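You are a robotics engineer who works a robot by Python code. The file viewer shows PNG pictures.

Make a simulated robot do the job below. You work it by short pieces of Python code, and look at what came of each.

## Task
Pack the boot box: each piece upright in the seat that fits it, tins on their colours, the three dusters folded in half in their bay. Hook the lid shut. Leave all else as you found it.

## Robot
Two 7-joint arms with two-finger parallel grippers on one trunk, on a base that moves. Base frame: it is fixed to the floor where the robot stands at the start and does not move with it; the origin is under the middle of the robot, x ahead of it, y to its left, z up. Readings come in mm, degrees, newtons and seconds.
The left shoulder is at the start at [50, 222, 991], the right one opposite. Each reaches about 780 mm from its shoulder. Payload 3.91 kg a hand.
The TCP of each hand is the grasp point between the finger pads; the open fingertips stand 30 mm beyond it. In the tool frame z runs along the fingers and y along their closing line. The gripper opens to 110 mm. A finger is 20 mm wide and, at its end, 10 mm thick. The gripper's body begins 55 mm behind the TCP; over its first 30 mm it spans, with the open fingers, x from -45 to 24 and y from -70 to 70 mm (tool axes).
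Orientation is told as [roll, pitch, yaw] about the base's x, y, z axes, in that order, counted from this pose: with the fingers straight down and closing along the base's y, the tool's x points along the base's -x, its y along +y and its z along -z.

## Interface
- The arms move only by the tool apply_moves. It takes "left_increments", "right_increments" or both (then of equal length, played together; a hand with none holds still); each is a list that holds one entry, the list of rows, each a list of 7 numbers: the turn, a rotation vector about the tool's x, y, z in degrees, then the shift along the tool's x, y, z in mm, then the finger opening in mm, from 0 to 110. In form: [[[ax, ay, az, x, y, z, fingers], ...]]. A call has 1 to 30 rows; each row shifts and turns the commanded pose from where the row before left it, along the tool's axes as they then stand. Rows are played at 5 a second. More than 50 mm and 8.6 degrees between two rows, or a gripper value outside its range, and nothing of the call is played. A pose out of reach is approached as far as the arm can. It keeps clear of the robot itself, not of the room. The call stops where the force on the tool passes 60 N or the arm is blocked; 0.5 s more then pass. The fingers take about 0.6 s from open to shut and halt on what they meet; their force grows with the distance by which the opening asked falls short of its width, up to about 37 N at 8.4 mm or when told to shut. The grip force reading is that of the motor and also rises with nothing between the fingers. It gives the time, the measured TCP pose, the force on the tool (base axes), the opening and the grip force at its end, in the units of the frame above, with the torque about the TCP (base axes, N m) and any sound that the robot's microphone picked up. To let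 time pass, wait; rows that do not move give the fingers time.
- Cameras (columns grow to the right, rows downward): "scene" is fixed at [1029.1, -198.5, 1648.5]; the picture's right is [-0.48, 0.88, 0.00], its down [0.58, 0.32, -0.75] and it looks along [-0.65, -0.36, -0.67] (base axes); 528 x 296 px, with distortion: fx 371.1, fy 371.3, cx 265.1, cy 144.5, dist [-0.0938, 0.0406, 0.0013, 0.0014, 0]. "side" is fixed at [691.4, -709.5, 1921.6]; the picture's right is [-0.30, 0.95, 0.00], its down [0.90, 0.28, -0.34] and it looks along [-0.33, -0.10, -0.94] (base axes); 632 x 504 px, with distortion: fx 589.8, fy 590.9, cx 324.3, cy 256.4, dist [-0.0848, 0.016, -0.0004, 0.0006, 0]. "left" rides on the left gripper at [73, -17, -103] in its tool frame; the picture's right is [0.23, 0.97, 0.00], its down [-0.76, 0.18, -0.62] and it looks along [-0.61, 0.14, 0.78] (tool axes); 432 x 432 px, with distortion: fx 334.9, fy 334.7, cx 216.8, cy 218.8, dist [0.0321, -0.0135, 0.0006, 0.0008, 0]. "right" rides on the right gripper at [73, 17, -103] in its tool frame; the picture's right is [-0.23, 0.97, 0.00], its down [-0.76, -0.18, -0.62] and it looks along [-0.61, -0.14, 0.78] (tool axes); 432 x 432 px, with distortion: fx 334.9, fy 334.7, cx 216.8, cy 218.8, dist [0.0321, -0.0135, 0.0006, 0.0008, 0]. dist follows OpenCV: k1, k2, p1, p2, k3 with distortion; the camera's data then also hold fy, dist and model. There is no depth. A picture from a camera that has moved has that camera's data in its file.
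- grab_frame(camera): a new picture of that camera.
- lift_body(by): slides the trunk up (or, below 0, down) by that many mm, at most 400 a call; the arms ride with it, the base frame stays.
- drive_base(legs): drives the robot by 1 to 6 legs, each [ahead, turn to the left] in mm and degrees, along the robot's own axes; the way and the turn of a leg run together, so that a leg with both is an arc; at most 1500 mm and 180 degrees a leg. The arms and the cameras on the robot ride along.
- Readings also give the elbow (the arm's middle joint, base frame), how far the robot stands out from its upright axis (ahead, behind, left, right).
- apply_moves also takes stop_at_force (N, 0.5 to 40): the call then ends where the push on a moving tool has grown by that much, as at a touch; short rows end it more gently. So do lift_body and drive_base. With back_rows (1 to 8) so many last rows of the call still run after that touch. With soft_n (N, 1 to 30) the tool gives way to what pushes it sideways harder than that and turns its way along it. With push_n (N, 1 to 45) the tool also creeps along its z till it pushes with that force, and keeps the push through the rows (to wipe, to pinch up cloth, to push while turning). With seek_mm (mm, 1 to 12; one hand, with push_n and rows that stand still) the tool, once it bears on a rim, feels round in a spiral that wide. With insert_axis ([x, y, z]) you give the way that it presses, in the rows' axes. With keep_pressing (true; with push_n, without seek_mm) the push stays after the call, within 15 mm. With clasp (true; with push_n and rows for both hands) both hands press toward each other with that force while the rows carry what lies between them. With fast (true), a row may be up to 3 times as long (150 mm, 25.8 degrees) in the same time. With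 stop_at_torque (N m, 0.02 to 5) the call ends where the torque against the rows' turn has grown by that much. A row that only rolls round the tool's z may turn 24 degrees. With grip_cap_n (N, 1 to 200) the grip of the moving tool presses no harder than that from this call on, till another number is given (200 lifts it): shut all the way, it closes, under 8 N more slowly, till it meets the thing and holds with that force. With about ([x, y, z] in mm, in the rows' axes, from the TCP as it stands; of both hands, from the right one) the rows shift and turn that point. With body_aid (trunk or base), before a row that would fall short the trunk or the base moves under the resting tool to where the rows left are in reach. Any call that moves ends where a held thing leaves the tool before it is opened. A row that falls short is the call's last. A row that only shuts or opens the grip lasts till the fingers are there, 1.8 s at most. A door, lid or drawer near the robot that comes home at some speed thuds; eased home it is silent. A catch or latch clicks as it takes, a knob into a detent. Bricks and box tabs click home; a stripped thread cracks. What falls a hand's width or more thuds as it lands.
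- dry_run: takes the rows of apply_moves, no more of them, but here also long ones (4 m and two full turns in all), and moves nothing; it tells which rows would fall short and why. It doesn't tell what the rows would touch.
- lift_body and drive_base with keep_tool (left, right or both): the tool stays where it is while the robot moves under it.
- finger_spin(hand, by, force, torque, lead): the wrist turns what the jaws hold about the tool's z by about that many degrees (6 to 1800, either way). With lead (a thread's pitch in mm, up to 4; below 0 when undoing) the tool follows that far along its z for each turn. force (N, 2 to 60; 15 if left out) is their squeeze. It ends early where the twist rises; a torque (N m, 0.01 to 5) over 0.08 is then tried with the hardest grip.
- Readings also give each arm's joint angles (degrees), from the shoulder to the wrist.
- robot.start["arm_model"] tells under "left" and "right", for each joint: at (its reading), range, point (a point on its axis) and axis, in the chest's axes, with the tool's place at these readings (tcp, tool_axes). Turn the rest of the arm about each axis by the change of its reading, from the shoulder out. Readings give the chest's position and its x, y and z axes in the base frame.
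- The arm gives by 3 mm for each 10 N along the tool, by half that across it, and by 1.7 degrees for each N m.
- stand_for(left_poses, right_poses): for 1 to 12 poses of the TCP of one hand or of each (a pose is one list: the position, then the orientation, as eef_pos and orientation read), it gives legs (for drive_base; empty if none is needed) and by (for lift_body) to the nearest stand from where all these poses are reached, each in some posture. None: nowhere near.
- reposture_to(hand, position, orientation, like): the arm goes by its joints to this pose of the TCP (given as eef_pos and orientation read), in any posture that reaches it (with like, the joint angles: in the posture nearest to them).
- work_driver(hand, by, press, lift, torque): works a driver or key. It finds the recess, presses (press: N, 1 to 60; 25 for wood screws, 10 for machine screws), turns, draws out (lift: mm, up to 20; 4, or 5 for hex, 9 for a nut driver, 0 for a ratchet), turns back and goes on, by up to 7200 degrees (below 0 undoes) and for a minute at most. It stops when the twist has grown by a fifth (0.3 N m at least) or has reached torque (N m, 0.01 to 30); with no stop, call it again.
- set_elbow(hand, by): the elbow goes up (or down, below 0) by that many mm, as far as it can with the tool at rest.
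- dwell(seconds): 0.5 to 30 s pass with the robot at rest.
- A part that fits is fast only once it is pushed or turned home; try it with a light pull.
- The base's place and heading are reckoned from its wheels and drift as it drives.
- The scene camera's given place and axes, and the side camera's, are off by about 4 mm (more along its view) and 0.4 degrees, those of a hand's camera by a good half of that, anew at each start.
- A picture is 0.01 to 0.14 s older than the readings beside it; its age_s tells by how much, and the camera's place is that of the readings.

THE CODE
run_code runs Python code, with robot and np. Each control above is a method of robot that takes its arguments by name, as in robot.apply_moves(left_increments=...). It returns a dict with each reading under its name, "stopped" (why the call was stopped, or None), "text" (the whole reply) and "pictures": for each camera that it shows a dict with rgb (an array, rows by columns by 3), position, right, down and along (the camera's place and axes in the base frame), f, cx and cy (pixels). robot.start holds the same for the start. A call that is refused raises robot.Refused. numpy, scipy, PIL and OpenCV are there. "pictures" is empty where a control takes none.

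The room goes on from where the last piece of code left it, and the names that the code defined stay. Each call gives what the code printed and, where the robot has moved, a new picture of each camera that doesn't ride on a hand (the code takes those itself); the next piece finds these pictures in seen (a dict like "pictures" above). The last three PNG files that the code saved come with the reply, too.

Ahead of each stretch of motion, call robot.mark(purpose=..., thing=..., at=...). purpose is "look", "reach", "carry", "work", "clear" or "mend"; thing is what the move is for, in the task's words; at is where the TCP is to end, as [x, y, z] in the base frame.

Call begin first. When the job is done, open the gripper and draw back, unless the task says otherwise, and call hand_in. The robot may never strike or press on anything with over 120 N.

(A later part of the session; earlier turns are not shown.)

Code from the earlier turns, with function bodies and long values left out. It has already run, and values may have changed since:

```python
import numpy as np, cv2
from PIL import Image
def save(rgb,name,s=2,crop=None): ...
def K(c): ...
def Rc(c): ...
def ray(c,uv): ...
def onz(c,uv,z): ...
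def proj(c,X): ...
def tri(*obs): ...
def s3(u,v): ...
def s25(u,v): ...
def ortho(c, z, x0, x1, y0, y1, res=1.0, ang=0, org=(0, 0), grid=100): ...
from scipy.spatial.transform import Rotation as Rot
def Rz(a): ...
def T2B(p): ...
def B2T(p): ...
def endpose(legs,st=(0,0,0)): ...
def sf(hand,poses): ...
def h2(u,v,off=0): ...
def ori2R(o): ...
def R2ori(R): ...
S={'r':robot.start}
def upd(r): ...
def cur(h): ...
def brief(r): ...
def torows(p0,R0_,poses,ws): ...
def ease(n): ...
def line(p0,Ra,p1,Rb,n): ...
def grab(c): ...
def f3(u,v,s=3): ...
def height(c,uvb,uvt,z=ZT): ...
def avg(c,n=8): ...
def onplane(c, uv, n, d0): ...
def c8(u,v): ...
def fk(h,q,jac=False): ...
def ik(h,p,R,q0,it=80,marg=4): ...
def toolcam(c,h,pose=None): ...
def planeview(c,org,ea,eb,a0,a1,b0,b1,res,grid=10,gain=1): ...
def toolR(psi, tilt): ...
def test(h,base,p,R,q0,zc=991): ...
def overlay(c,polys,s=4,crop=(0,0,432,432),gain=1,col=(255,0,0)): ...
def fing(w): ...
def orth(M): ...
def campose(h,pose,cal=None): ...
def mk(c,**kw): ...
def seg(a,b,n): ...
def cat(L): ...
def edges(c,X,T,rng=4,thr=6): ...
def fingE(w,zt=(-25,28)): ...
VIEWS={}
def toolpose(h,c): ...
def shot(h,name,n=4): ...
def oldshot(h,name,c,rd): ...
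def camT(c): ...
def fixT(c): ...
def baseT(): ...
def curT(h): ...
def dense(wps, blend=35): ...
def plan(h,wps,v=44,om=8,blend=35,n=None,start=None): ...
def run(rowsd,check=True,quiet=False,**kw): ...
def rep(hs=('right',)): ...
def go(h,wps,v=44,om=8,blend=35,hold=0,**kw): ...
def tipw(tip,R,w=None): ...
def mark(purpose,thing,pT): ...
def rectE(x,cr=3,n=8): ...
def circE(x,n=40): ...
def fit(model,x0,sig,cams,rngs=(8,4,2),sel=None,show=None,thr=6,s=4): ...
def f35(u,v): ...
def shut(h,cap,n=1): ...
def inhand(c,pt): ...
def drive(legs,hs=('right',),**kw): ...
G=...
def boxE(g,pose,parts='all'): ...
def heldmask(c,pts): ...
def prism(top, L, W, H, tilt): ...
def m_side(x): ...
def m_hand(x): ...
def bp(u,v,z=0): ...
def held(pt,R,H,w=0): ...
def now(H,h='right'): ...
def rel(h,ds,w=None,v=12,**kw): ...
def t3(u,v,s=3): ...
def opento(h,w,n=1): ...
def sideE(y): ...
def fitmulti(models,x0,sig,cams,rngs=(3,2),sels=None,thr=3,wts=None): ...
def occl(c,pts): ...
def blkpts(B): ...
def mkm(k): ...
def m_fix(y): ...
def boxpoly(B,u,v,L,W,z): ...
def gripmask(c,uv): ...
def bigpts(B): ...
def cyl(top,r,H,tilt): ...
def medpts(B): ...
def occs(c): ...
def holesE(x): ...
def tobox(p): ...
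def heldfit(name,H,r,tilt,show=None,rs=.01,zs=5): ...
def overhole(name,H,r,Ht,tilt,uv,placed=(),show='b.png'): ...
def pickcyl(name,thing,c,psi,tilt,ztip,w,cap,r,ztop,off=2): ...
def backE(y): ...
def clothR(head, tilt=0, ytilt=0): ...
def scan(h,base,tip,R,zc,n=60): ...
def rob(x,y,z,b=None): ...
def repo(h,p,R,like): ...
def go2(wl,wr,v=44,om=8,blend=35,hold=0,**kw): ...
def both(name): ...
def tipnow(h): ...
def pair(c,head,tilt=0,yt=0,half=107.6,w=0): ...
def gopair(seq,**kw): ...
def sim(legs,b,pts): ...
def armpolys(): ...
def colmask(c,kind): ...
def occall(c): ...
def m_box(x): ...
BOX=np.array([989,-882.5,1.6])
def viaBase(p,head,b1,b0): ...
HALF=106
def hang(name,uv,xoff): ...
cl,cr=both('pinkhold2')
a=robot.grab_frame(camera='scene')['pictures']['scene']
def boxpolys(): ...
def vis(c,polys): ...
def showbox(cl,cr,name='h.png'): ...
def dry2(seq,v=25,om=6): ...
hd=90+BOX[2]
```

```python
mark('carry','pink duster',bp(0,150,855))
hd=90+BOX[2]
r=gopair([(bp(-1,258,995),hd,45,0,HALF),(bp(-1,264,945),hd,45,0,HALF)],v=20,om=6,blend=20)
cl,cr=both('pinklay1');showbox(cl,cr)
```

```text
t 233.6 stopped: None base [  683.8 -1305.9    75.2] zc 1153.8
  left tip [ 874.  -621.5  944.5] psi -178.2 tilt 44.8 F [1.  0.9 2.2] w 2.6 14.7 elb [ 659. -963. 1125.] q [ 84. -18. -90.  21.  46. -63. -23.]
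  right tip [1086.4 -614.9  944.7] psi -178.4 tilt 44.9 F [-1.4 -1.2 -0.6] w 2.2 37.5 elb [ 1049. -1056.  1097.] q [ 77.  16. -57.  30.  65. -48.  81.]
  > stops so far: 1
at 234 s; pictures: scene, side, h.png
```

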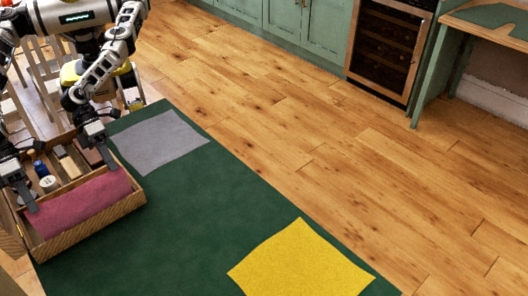

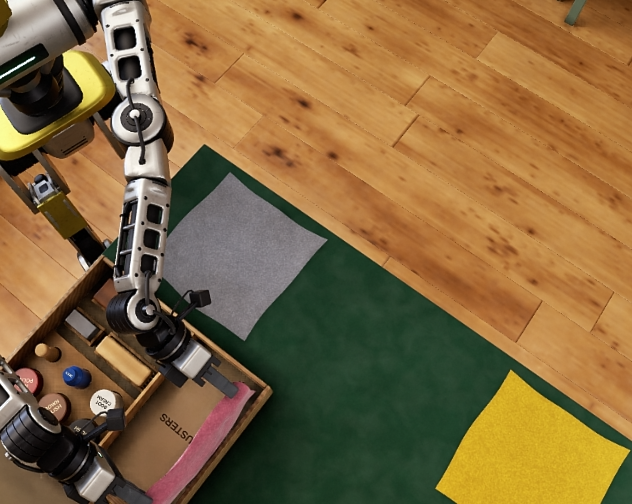

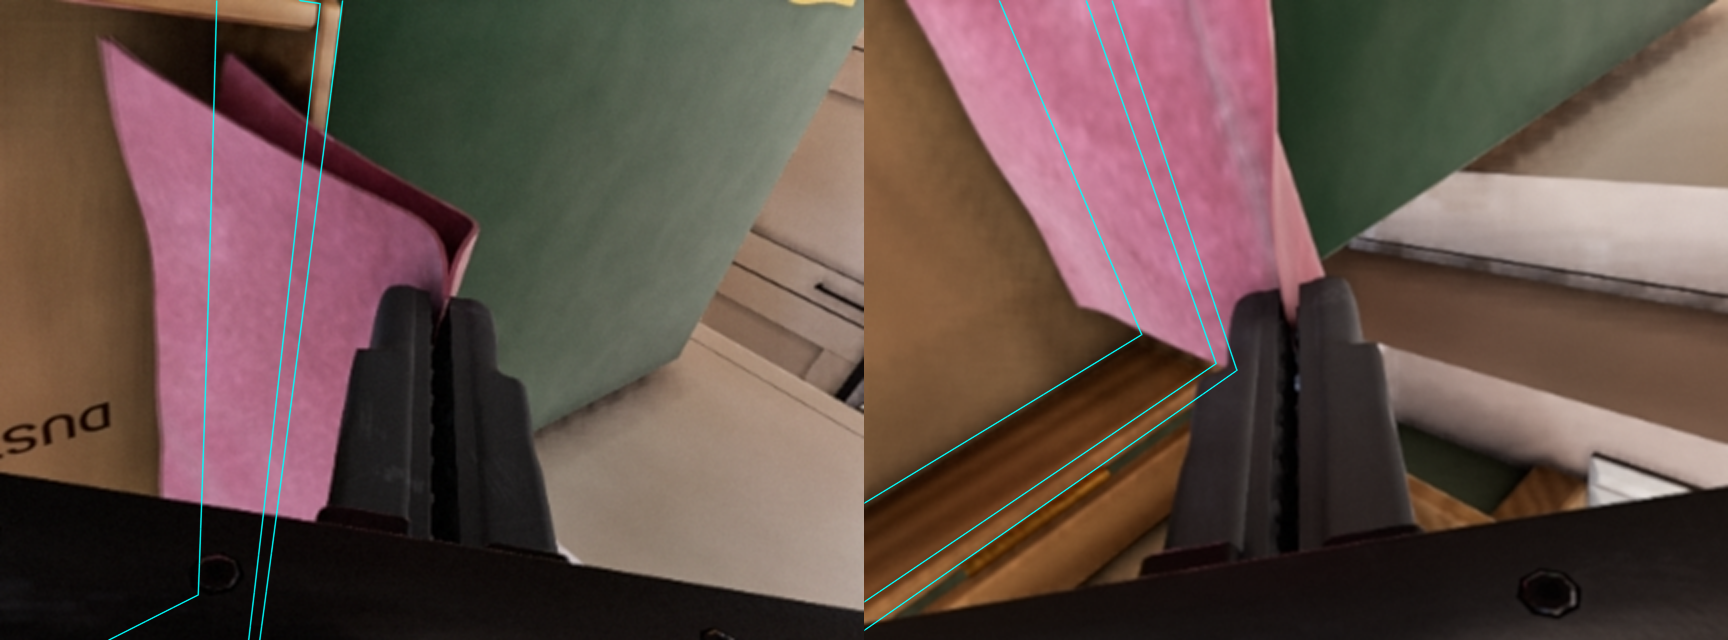

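```python
seq=[(bp(1,267,926),hd,45,0,HALF),(bp(1,215,868),hd,38,0,HALF),(bp(1,162,829),hd,30,0,HALF)]
dry2(seq,14,4)
r=gopair(seq,v=14,om=4,blend=15)
cl,cr=both('pinklay2');showbox(cl,cr)
```

```text
14 every row is in reach
t 237.5 stopped: None base [  684.  -1306.     75.2] zc 1153.4
  left tip [ 879.7 -723.8  828.8] psi -178.7 tilt 30.4 F [0.1 0.3 1.2] w 2.6 15.3 elb [ 624. -950. 1075.] q [ 74. -10. -92.  44.  49. -71. -11.]
  right tip [1091.7 -718.2  828.6] psi -178.4 tilt 30.0 F [-1.  -1.3 -2.6] w 2.2 37.0 elb [ 1104. -1116.  1042.] q [ 63.  30. -62.  56.  62. -57.  94.]
  > stops so far: 1
at 238 s; pictures: scene, side, h.png
```

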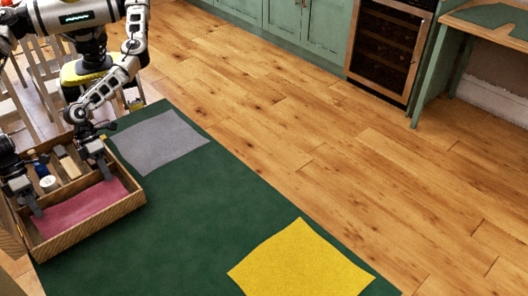

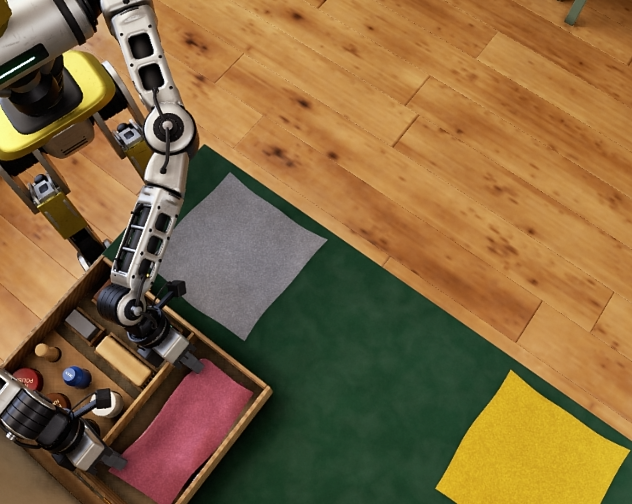

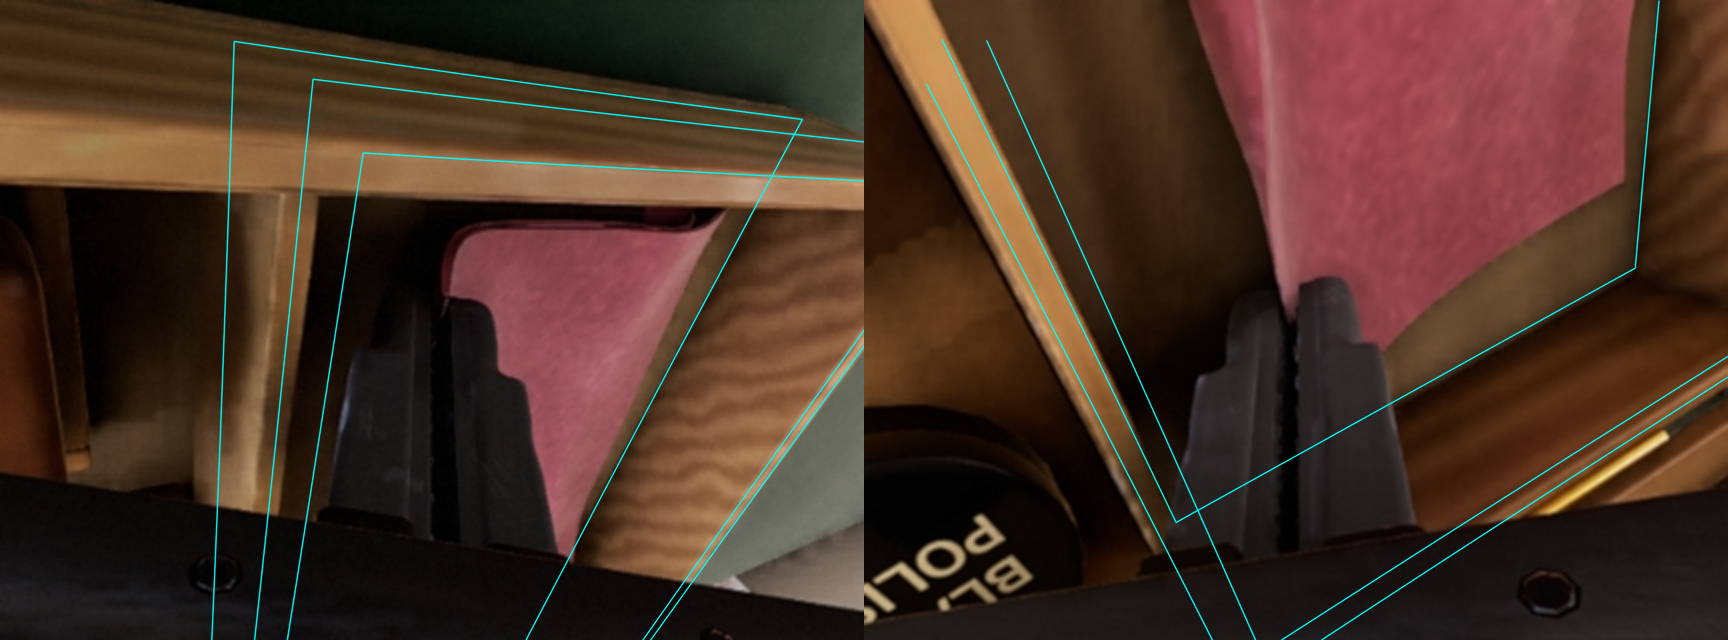

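```python
si=fixT(avg('side',6));sc=fixT(avg('scene',6))
Image.fromarray(ortho(si,815,800,1180,-800,-570,.35,grid=50)).save('side.png')
save(sc['rgb'],'scene.png',6,(0,140,170,270))
```

```text
at 238 s; pictures: side.png, scene.png
```

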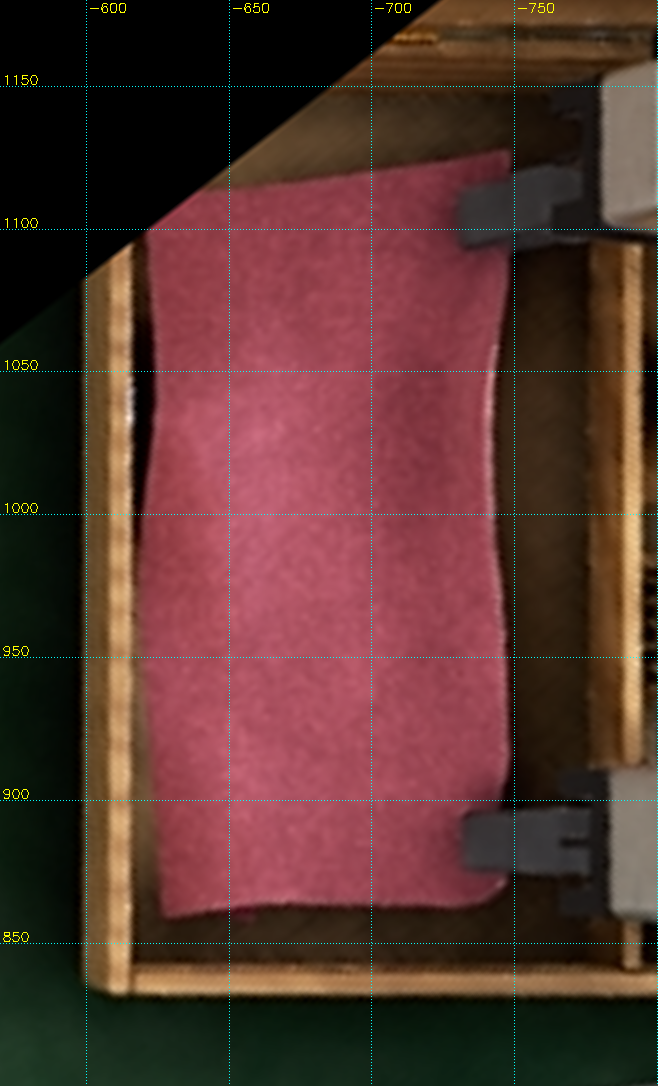

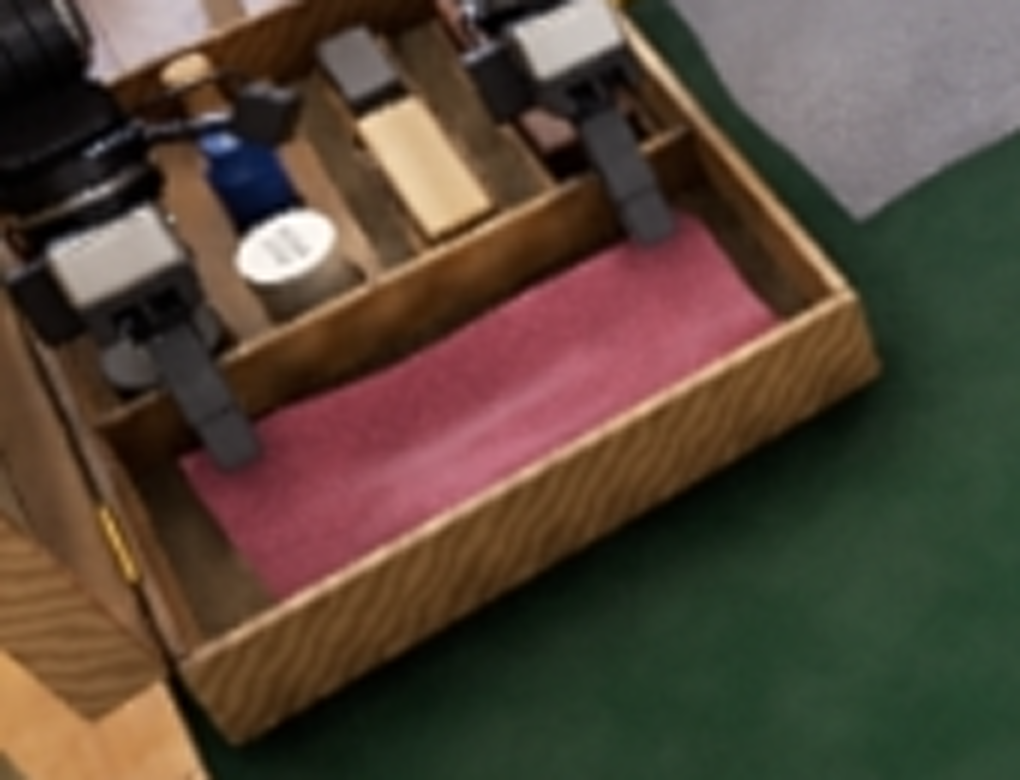

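```python
mark('clear','pink duster',bp(1,120,950))
r=run({h:[[0]*6+[16]]*2 for h in('left','right')},check=False,quiet=True)
r=gopair([(bp(1,147,855),hd,30,0,HALF,16),(bp(-5,135,925),hd,24,0,HALF,22)],v=18,om=4,blend=15)
cl,cr=both('pinklay3');showbox(cl,cr)
si=fixT(avg('side',4));Image.fromarray(ortho(si,812,800,1180,-800,-570,.4,grid=50)).save('side.png')
```

```text
t 240.5 stopped: None base [  684.  -1306.     75.2] zc 1154.3
  left tip [ 874.3 -749.4  925.6] psi -178.4 tilt 23.8 F [-0.3  0.1  1. ] w 21.5 0.0 elb [ 602. -930. 1120.] q [ 83.  -5. -84.  56.  57. -86. -13.]
  right tip [1085.8 -744.3  925.7] psi -178.5 tilt 24.3 F [-0.2 -0.6 -2.4] w 22.6 0.1 elb [ 1125. -1118.  1084.] q [ 72.  35. -62.  66.  65. -76. 100.]
  > stops so far: 1
at 241 s; pictures: scene, side, h.png, side.png
```

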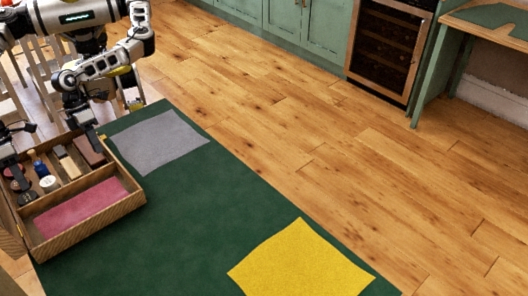

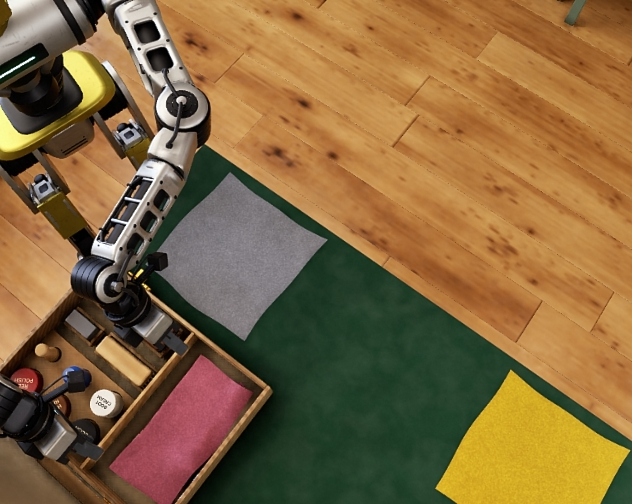

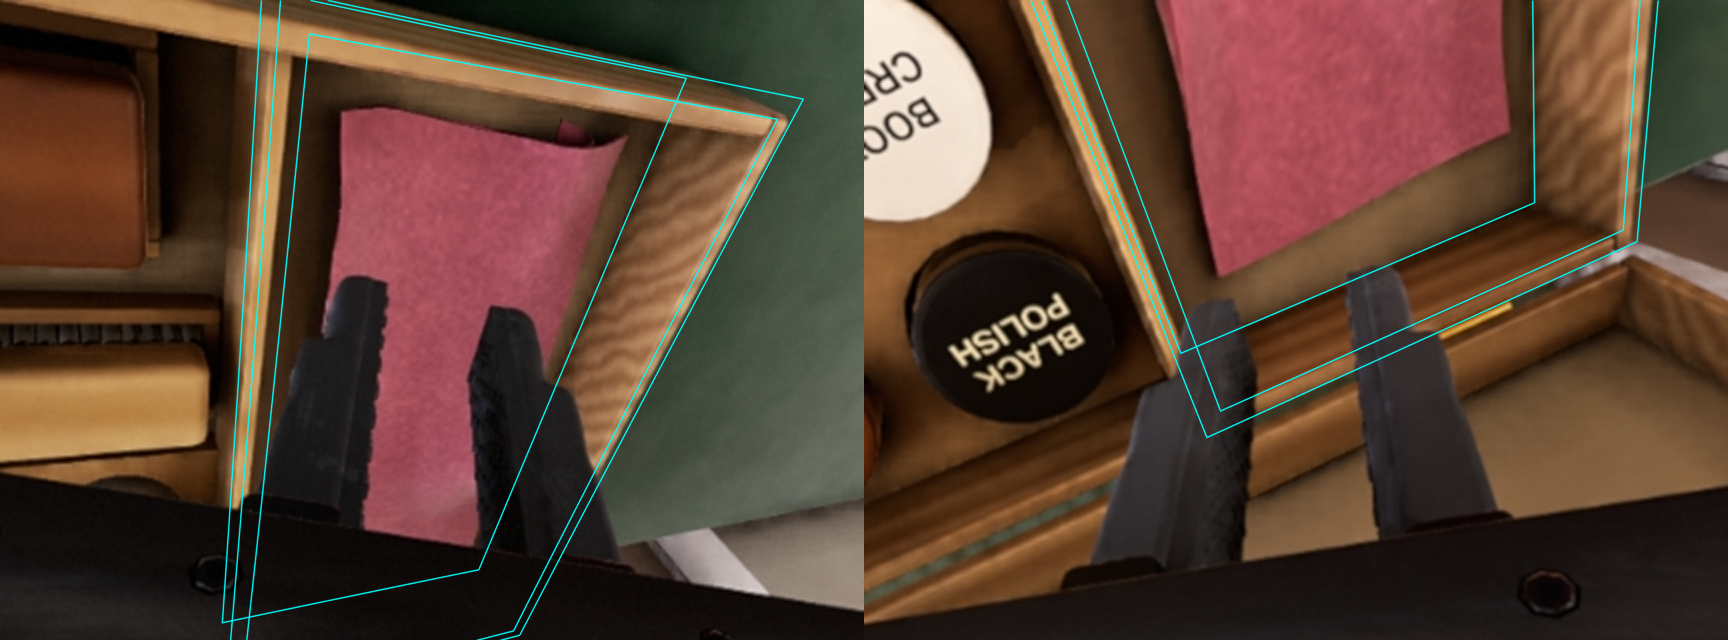

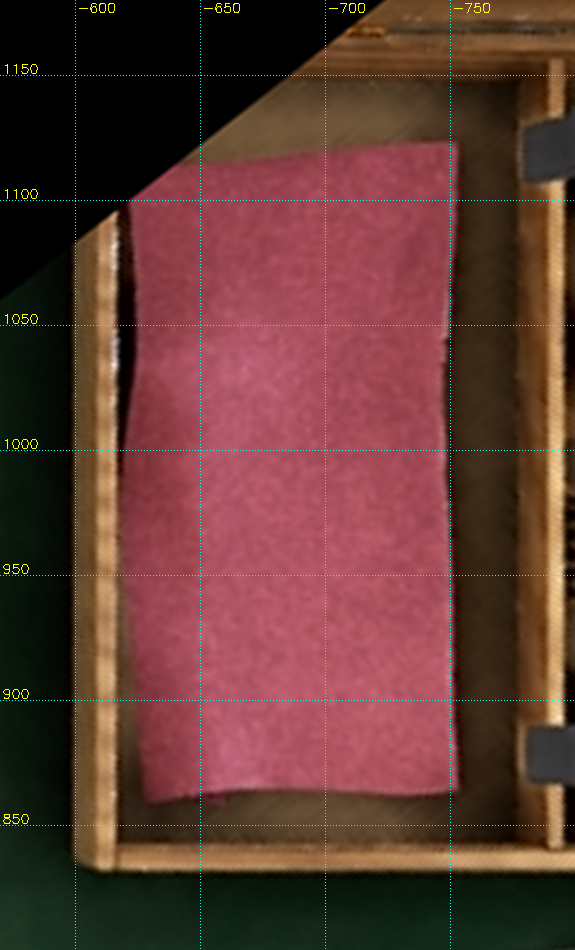

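```python
cl=camT(avg('left',8)) if False else cl
ims=[robot.grab_frame(camera='left')['pictures']['left']['rgb'] for i in range(8)]
im=np.mean(ims,0)
g=np.clip(255*(im/255)**.7,0,255).astype('u1')
save(g,'a.png',8,(220,30,350,140))
c2=VIEWS['pinklay2L'];save(np.clip(255*(c2['rgb']/255.)**.7,0,255).astype('u1'),'b.png',8,(260,80,390,170))
for uv in [(313,67),(281,60),(293,73),(279,73),(171,56),(192,54)]:
    p=onz(cl,uv,812);print(uv,(Rz(-BOX[2])@(p-[BOX[0],BOX[1],0])).round(1))
```

```text
(313, 67) [-130.   270.1  812. ]
(281, 60) [-131.6  237.3  812. ]
(293, 73) [-123.6  252.7  812. ]
(279, 73) [-122.3  239.4  812. ]
(171, 56) [-124.   150.2  812. ]
(192, 54) [-127.1  164.6  812. ]
at 241 s; pictures: a.png, b.png
```

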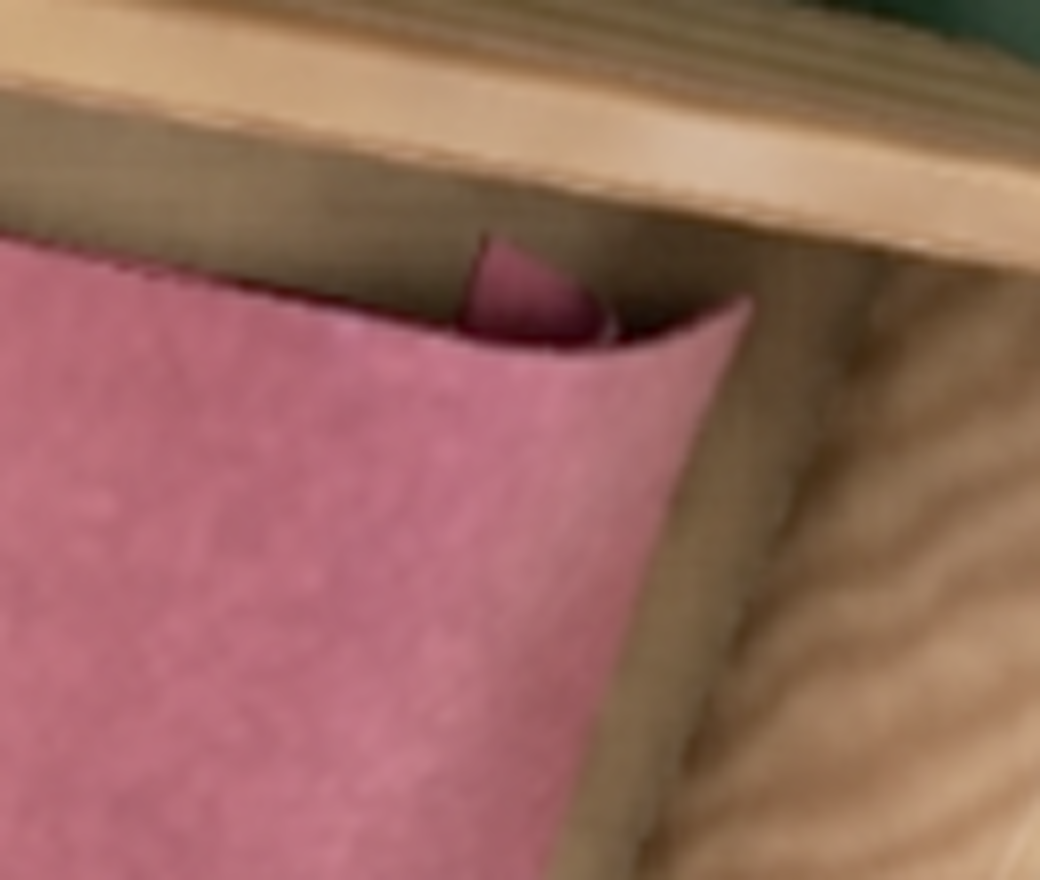

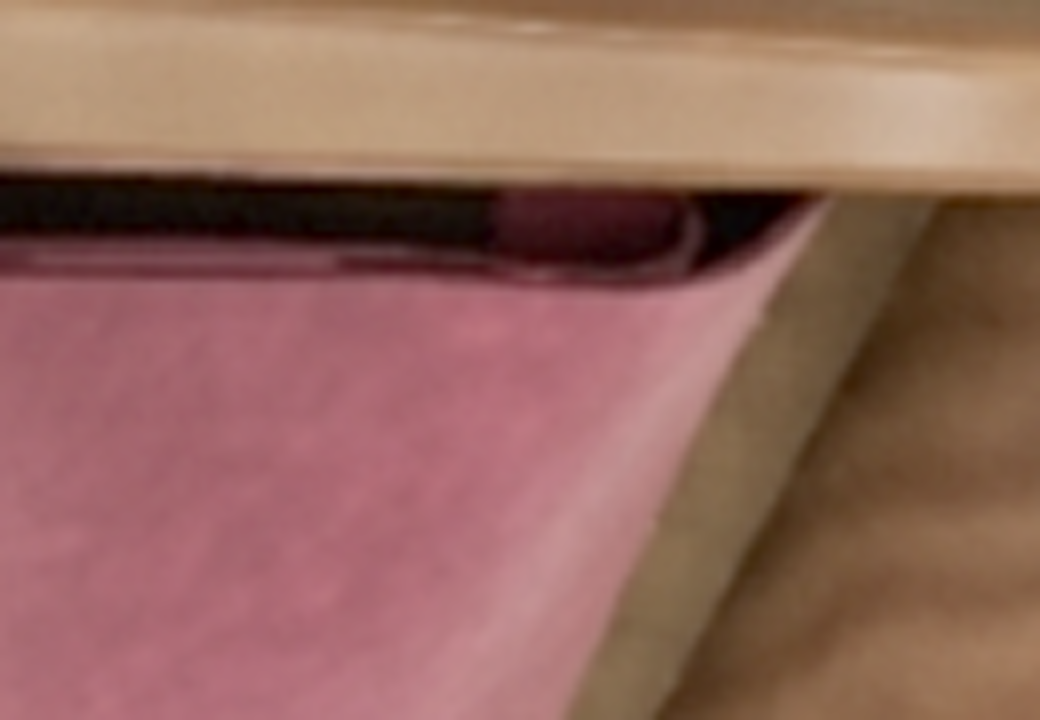

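```python
def tobox(p): return (Rz(-BOX[2])@(np.array(p,float)-[BOX[0],BOX[1],0])).round(1)
for uv in [(178,138),(322,66),(165,60),(150,2)]: print(uv,tobox(onz(cr,uv,812)))
for t in (15,18,20,22,25):
    print(t,end=' ');dry2([(bp(8,176,870),hd,t,0,92,0),(bp(8,181,818),hd,t,0,92,0)])
print([l for l in S['r']['text'].split('\n') if 'stands out' in l or 'trunk' in l])
```

```text
(178, 138) [130.5 146.5 812. ]
(322, 66) [120.3 276.7 812. ]
(165, 60) [ 77.9 154.3 812. ]
(150, 2) [ 45.8 155.8 812. ]
15 7 left hand would fall short: row 4, 5, 6 (row 4: joint 2 at its end (1 is at the shoulder); short by 21.0 mm and 3.0 degrees; no clear posture reaches the last pose from here; it does with the base 100.0 mm ahead and 0.0 to the left; it does with the tool turned by [14.0, -26.0, -6.0] degrees about the base axes; with body_aid the robot looks for a place from which the rows are in reach)
right hand would fall short: row 5, 6 (row 5: the arm is stretched; short by 10.0 mm and 0.0 degrees; the last pose is in reach with the trunk moved by -100.0 mm; with body_aid the robot looks for a place from which the rows are in reach)
18 7 left hand would fall short: row 4, 5, 6 (row 4: joint 2 at its end (1 is at the shoulder); short by 15.0 mm and 1.0 degrees; no clear posture reaches the last pose from here; it does with the base 100.0 mm ahead and 0.0 to the left; it does with the tool turned by [14.0, -26.0, -7.0] degrees about the base axes; with body_aid the robot looks for a place from which the rows are in reach)
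20 7 left hand would fall short: row 4, 5, 6 (row 4: joint 2 at its end (1 is at the shoulder); short by 11.0 mm and 1.0 degrees; no clear posture reaches the last pose from here; it does with the base 100.0 mm ahead and 0.0 to the left; it does with the tool turned by [14.0, -25.0, -7.0] degrees about the base axes; with body_aid the robot looks for a place from which the rows are in reach)
22 7 left hand would fall short: row 4, 5, 6 (row 4: joint 2 at its end (1 is at the shoulder); short by 5.0 mm and 0.0 degrees; no clear posture reaches the last pose from here; it does with the base 100.0 mm ahead and 0.0 to the left; it does with the tool turned by [14.0, -25.0, -8.0] degrees about the base axes; with body_aid the robot looks for a place from which the rows are in reach)
25 7 left hand would fall short: row 5, 6 (row 5: joint 2 at its end (1 is at the shoulder); short by 12.0 mm and 0.0 degrees; the last pose is in reach with the trunk moved by -100.0 mm; with body_aid the robot looks for a place from which the rows are in reach)
['trunk travel left (down, up): [-396.0, 87.0]', 'stands out: [670.0, 290.0, 290.0, 450.0]']
at 241 s; pictures: scene, side
```

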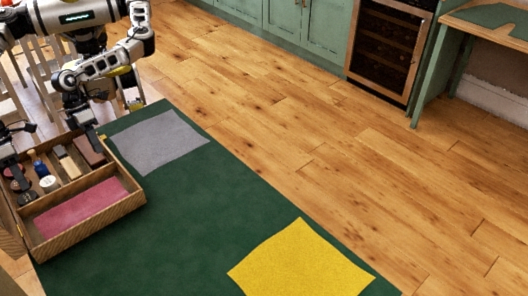

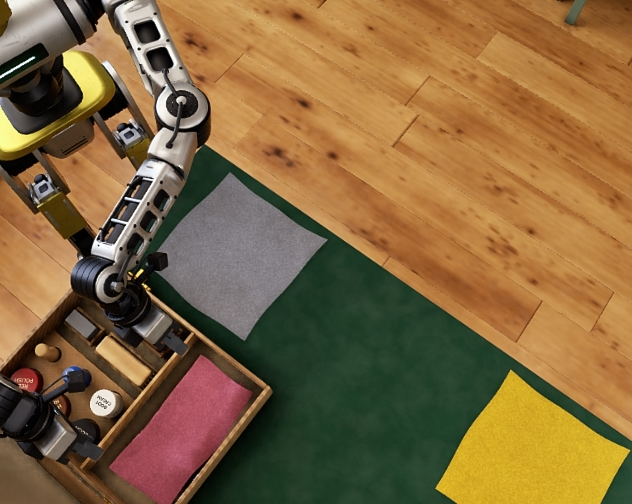

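```python
def ok2(seq,v=25,om=6):
    ps=[pair(*s) for s in seq];wl=[p[0] for p in ps];wr=[p[1] for p in ps]
    n=max(len(plan('left',wl,v,om,15)[0]),len(plan('right',wr,v,om,15)[0]))
    L=plan('left',wl,v,om,15,n)[0];Rr=plan('right',wr,v,om,15,n)[0]
    t=robot.dry_run(left_increments=[L],right_increments=[Rr])['text'];return ' | '.join(x[:110] for x in t.split('\n'))
for t,yt in [(24,0),(26,0),(28,0),(22,8),(24,8),(20,12)]:
    print(t,yt,ok2([(bp(2,176,870),hd,t,yt,98,0),(bp(2,184,812),hd,t,yt,98,0)]))
for t,v_ in [(55,295),(60,300),(65,310),(60,285),(65,295)]:
    print(t,v_,ok2([(bp(2,v_-30,995),hd,t-5,0,106,0),(bp(2,v_,985),hd,t,0,106,0),(bp(2,v_,930),hd,t,0,106,0)]))
```

```text
24 0 left hand would fall short: row 6 (row 6: joint 2 at its end (1 is at the shoulder); short by 16.0 mm and 0.0 
26 0 left hand would fall short: row 6 (row 6: joint 2 at its end (1 is at the shoulder); short by 5.0 mm and 0.0 d
28 0 every row is in reach
22 8 every row is in reach
24 8 every row is in reach
20 12 every row is in reach
55 295 left hand would fall short: row 9, 10 (row 9: joint 2 at its end (1 is at the shoulder); short by 7.0 mm and 1
60 300 left hand would fall short: row 10, 12 (row 10: joint 2 at its end (1 is at the shoulder); short by 23.0 mm an
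65 310 left hand would fall short: row 10, 11, 12 (row 10: joint 2 at its end (1 is at the shoulder); short by 10.0 m | right hand would fall short: row 12 (row 12: the arm is stretched; short by 6.0 mm and 0.0 degrees; the last p
60 285 every row is in reach
65 295 every row is in reach
at 241 s; pictures: scene, side
```

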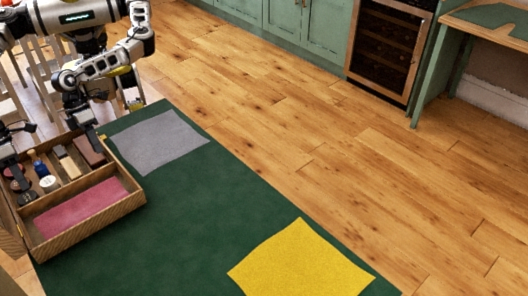

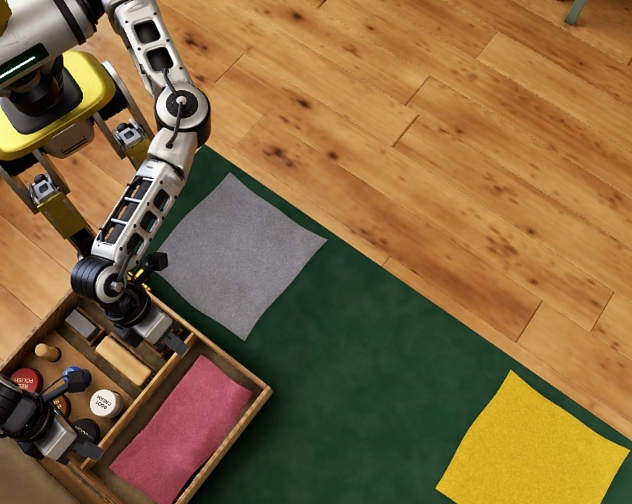

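```python
mark('mend','pink duster',bp(2,146,843))
r=gopair([(bp(2,168,875),hd,24,6,98,6),(bp(2,183,823),hd,24,6,98,6)],v=22,om=5,blend=15,quiet=True)
def strokerows(dv,n,w,pre=0):
    out={}
    for h in('left','right'):
        p,R=curT(h);d=R.T@(Rz(BOX[2])@[0,dv/n,0]);out[h]=[[0]*6+[w]]*pre+[[0,0,0,*map(float,d),w]]*n
    return out
r=run(strokerows(-14,5,6,5),check=False,push_n=4)
cl,cr=both('pinkm1')
si=fixT(avg('side',4));Image.fromarray(ortho(si,812,800,1180,-800,-570,.4,grid=50)).save('side.png')
```

```text
t 245.2 stopped: None base [  683.3 -1306.9    75.2] zc 1154.3
  left tip [ 889.  -713.   819.6] psi 179.2 tilt 25.0 F [0.2 2.5 8.4] w 5.5 0.1 elb [ 631. -956. 1069.] q [ 72. -12. -84.  34.  52. -66. -22.]
  right tip [1083.2 -705.7  819.4] psi -178.1 tilt 24.5 F [-0.5  1.5  6.1] w 4.8 0.0 elb [ 1068. -1082.  1051.] q [ 67.  21. -61.  40.  62. -61.  88.]
  > stops so far: 1
at 245 s; pictures: scene, side, h.png, side.png
```

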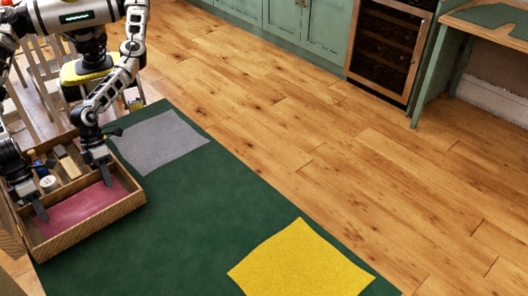

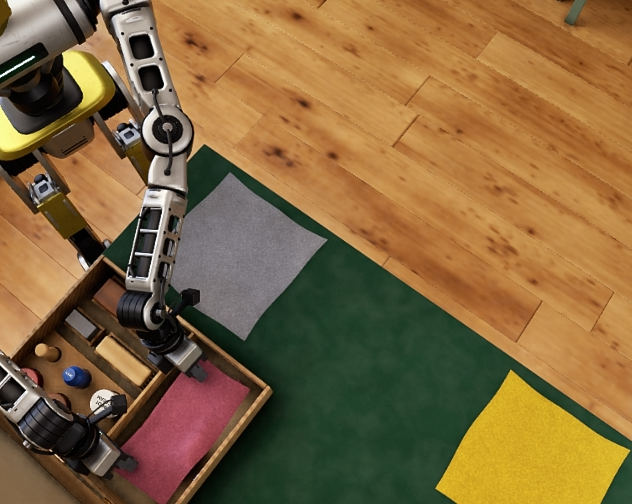

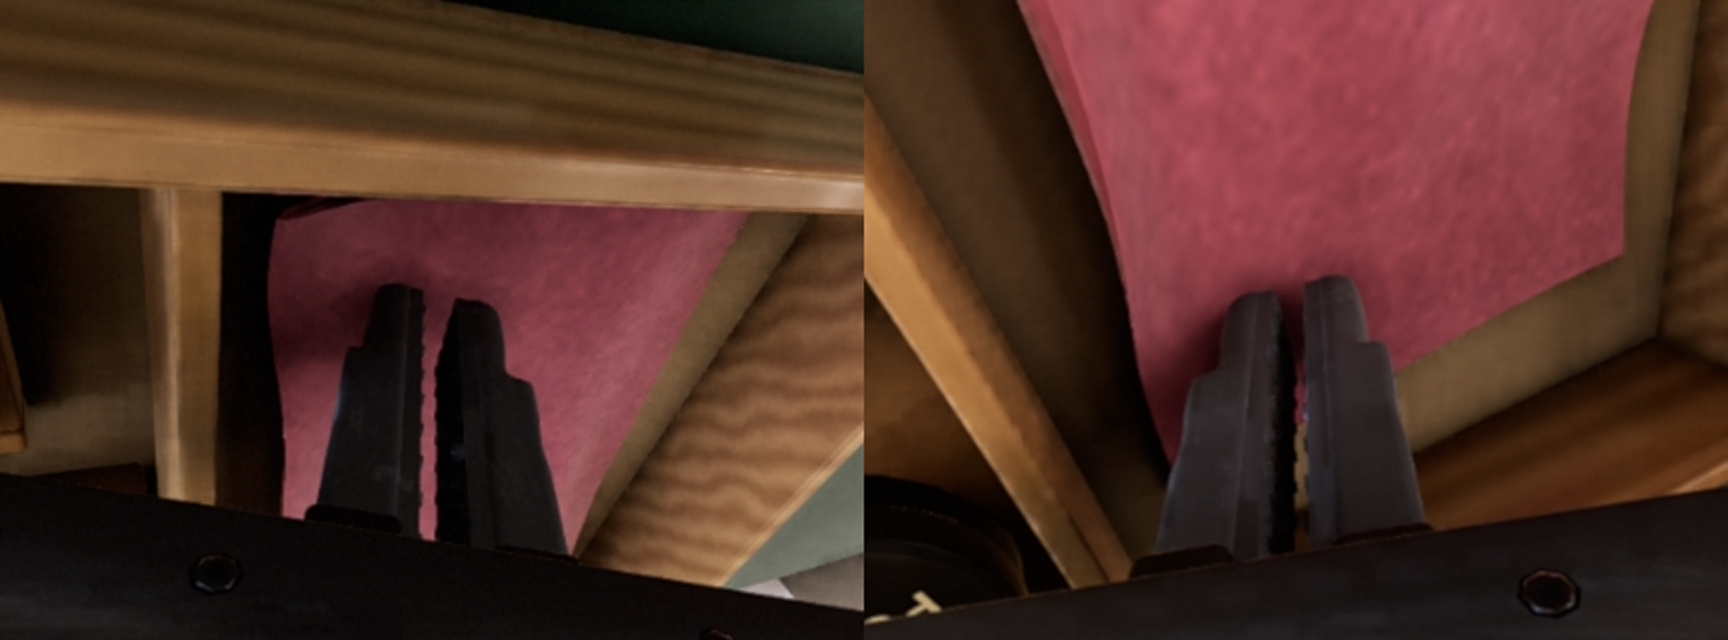

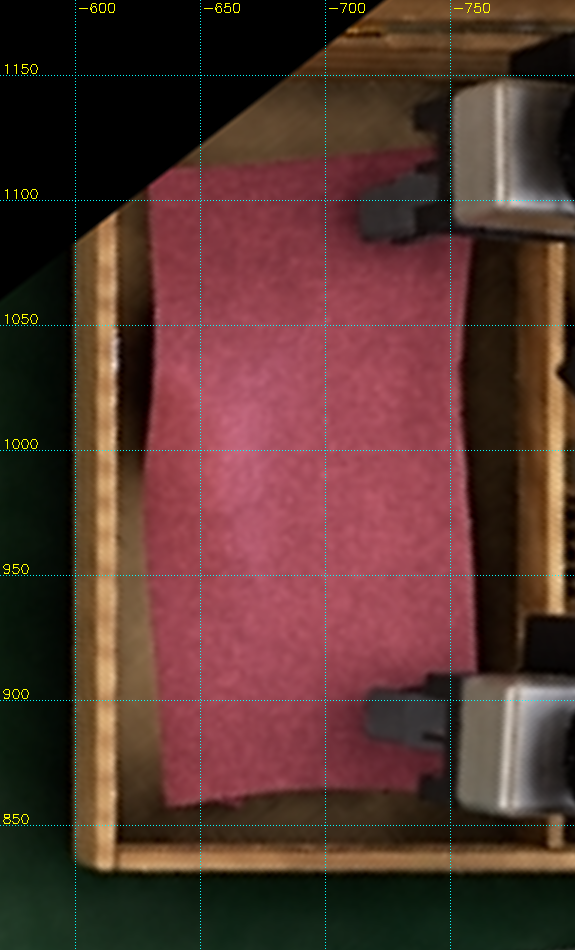

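```python
def pairT(c,tilt,half,w,head=None,yt=0):
    head=hd if head is None else head
    f=Rz(head)[:,1];c=np.array(c,float);R=toolR(head,tilt)
    Rl=Rz(head)@Rot.from_euler('x',-yt,degrees=True).as_matrix()@Rz(-head)@R
    return tipw(c+half*f,Rl,w),tipw(c-half*f,R,w)
def okp(ps,v=25,om=8):
    wl=[p[0] for p in ps];wr=[p[1] for p in ps]
    n=max(len(plan('left',wl,v,om,15)[0]),len(plan('right',wr,v,om,15)[0]))
    L=plan('left',wl,v,om,15,n)[0];Rr=plan('right',wr,v,om,15,n)[0]
    t=robot.dry_run(left_increments=[L],right_increments=[Rr])['text'];return str(n)+' '+' | '.join(x[:150] for x in t.split('\n'))
up=pair(bp(2,168,850),hd,24,6,98,10)
for t in(22,25,28):
    print(t,okp([up,pairT(bp(0,160,872),t,92,32),pairT(bp(0,160,815),t,92,32),pairT(bp(0,190,920),t+8,78,0)]))
print(toolR(hd,25).round(2))
```

```text
22 23 every row is in reach
25 23 every row is in reach
28 23 every row is in reach
[[-0.   1.  -0. ]
 [ 0.9  0.   0.4]
 [ 0.4 -0.  -0.9]]
at 245 s; pictures: scene, side
```

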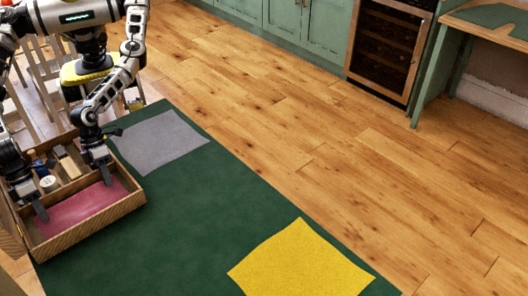

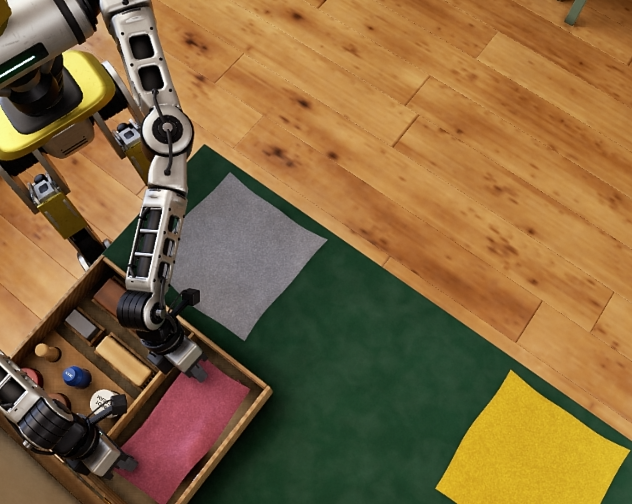

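```python
mark('mend','pink duster',bp(0,149,846))
def gops(ps,**kw): return go2([p[0] for p in ps],[p[1] for p in ps],**kw)
def mid(a,b,t):
    from scipy.spatial.transform import Slerp
    return tuple((x[0]*(1-t)+y[0]*t,Slerp([0,1],Rot.from_matrix([x[1],y[1]]))(t).as_matrix(),x[2]*(1-t)+y[2]*t) for x,y in zip(a,b))
a=pair(bp(2,176,858),hd,24,6,98,8);b=pairT(bp(0,172,866),22,92,32)
a0=pair(bp(2,172,836),hd,24,6,98,6)
r=gops([a0,mid(a,b,.15),mid(a,b,.85),pairT(bp(0,164,838),22,92,32)],v=25,om=8.3,blend=12)
cl,cr=both('pinkm2');showbox(cl,cr)
```

```text
t 249.2 stopped: None base [  684.  -1306.     75.2] zc 1154.4
  left tip [ 892.4 -721.1  833.8] psi 91.6 tilt 21.8 F [-0.1  1.1  1.2] w 31.8 0.1 elb [ 674. -981. 1091.] q [  76.  -22.  -86.   17.   58.  -69. -118.]
  right tip [1077.5 -717.4  832.3] psi 91.3 tilt 21.4 F [-1.4 -1.5 -1.2] w 30.3 0.1 elb [ 1039. -1082.  1017.] q [ 58.  14. -28.  45.  34. -76. 173.]
  > stops so far: 1
at 249 s; pictures: scene, side, h.png
```

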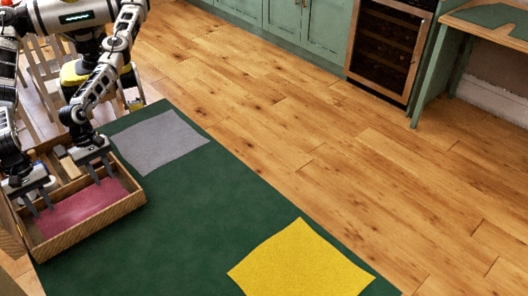

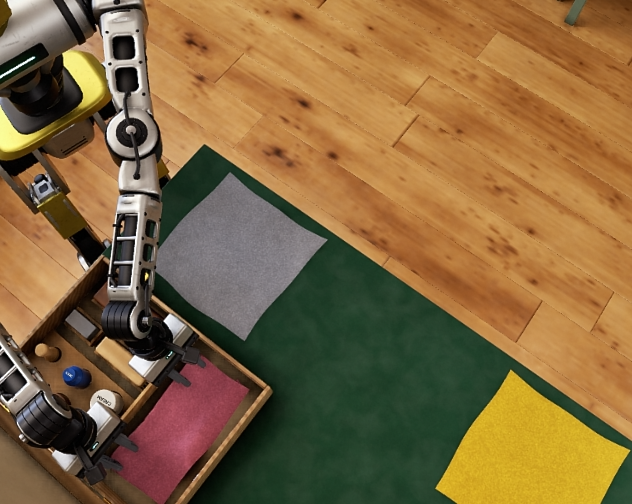

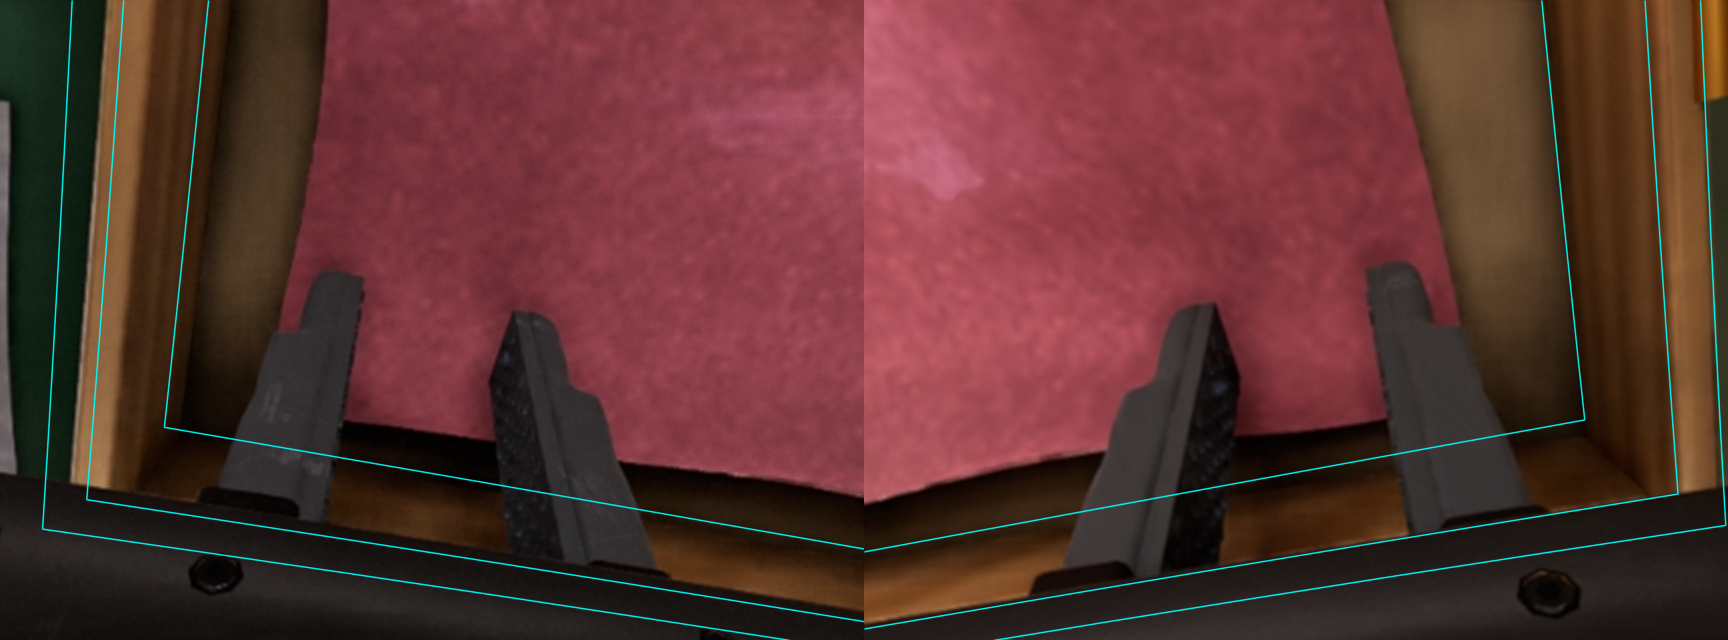

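```python
print(tobox(onz(cl,(205,214),815)),tobox(onz(cr,(228,215),815)))
r=gops([pairT(bp(0,158,823),22,92,32)],v=12,om=8,quiet=True)
def prow(s): return [[0]*6+[32]]*4+[[0,0,0,0,s*d,0,w] for d,w in((3,32),(4,24),(4,16),(3,8),(0,0),(0,0))]
r=run({'left':prow(1),'right':prow(-1)},check=False,push_n=5,grip_cap_n=200)
cl,cr=both('pinkm3')
si=fixT(avg('side',4));Image.fromarray(ortho(si,812,800,1180,-800,-570,.4,grid=50)).save('side.png')
```

```text
[-89.7 136.  815. ] [ 90.8 134.3 815. ]
t 252.4 stopped: None base [  683.8 -1306.5    75.2] zc 1154.4
  left tip [ 895.4 -727.2  819.9] psi 91.6 tilt 21.9 F [-0.9  1.8  2.2] w 21.8 0.0 elb [ 680. -989. 1084.] q [  74.  -24.  -87.   15.   58.  -67. -118.]
  right tip [1070.  -717.9  817.9] psi 91.7 tilt 22.2 F [ 2.8 -1.3  2.9] w 23.3 0.6 elb [ 1035. -1087.  1008.] q [ 56.  14. -28.  46.  34. -74. 173.]
  > left hand out of reach, approached as far as the arm can: row 6 (row 6: joint 2 at its end (1 is at the shoulder); short by 2.0 mm and 0.0 degrees)
  > stops so far: 1
at 252 s; pictures: scene, side, h.png, side.png
```

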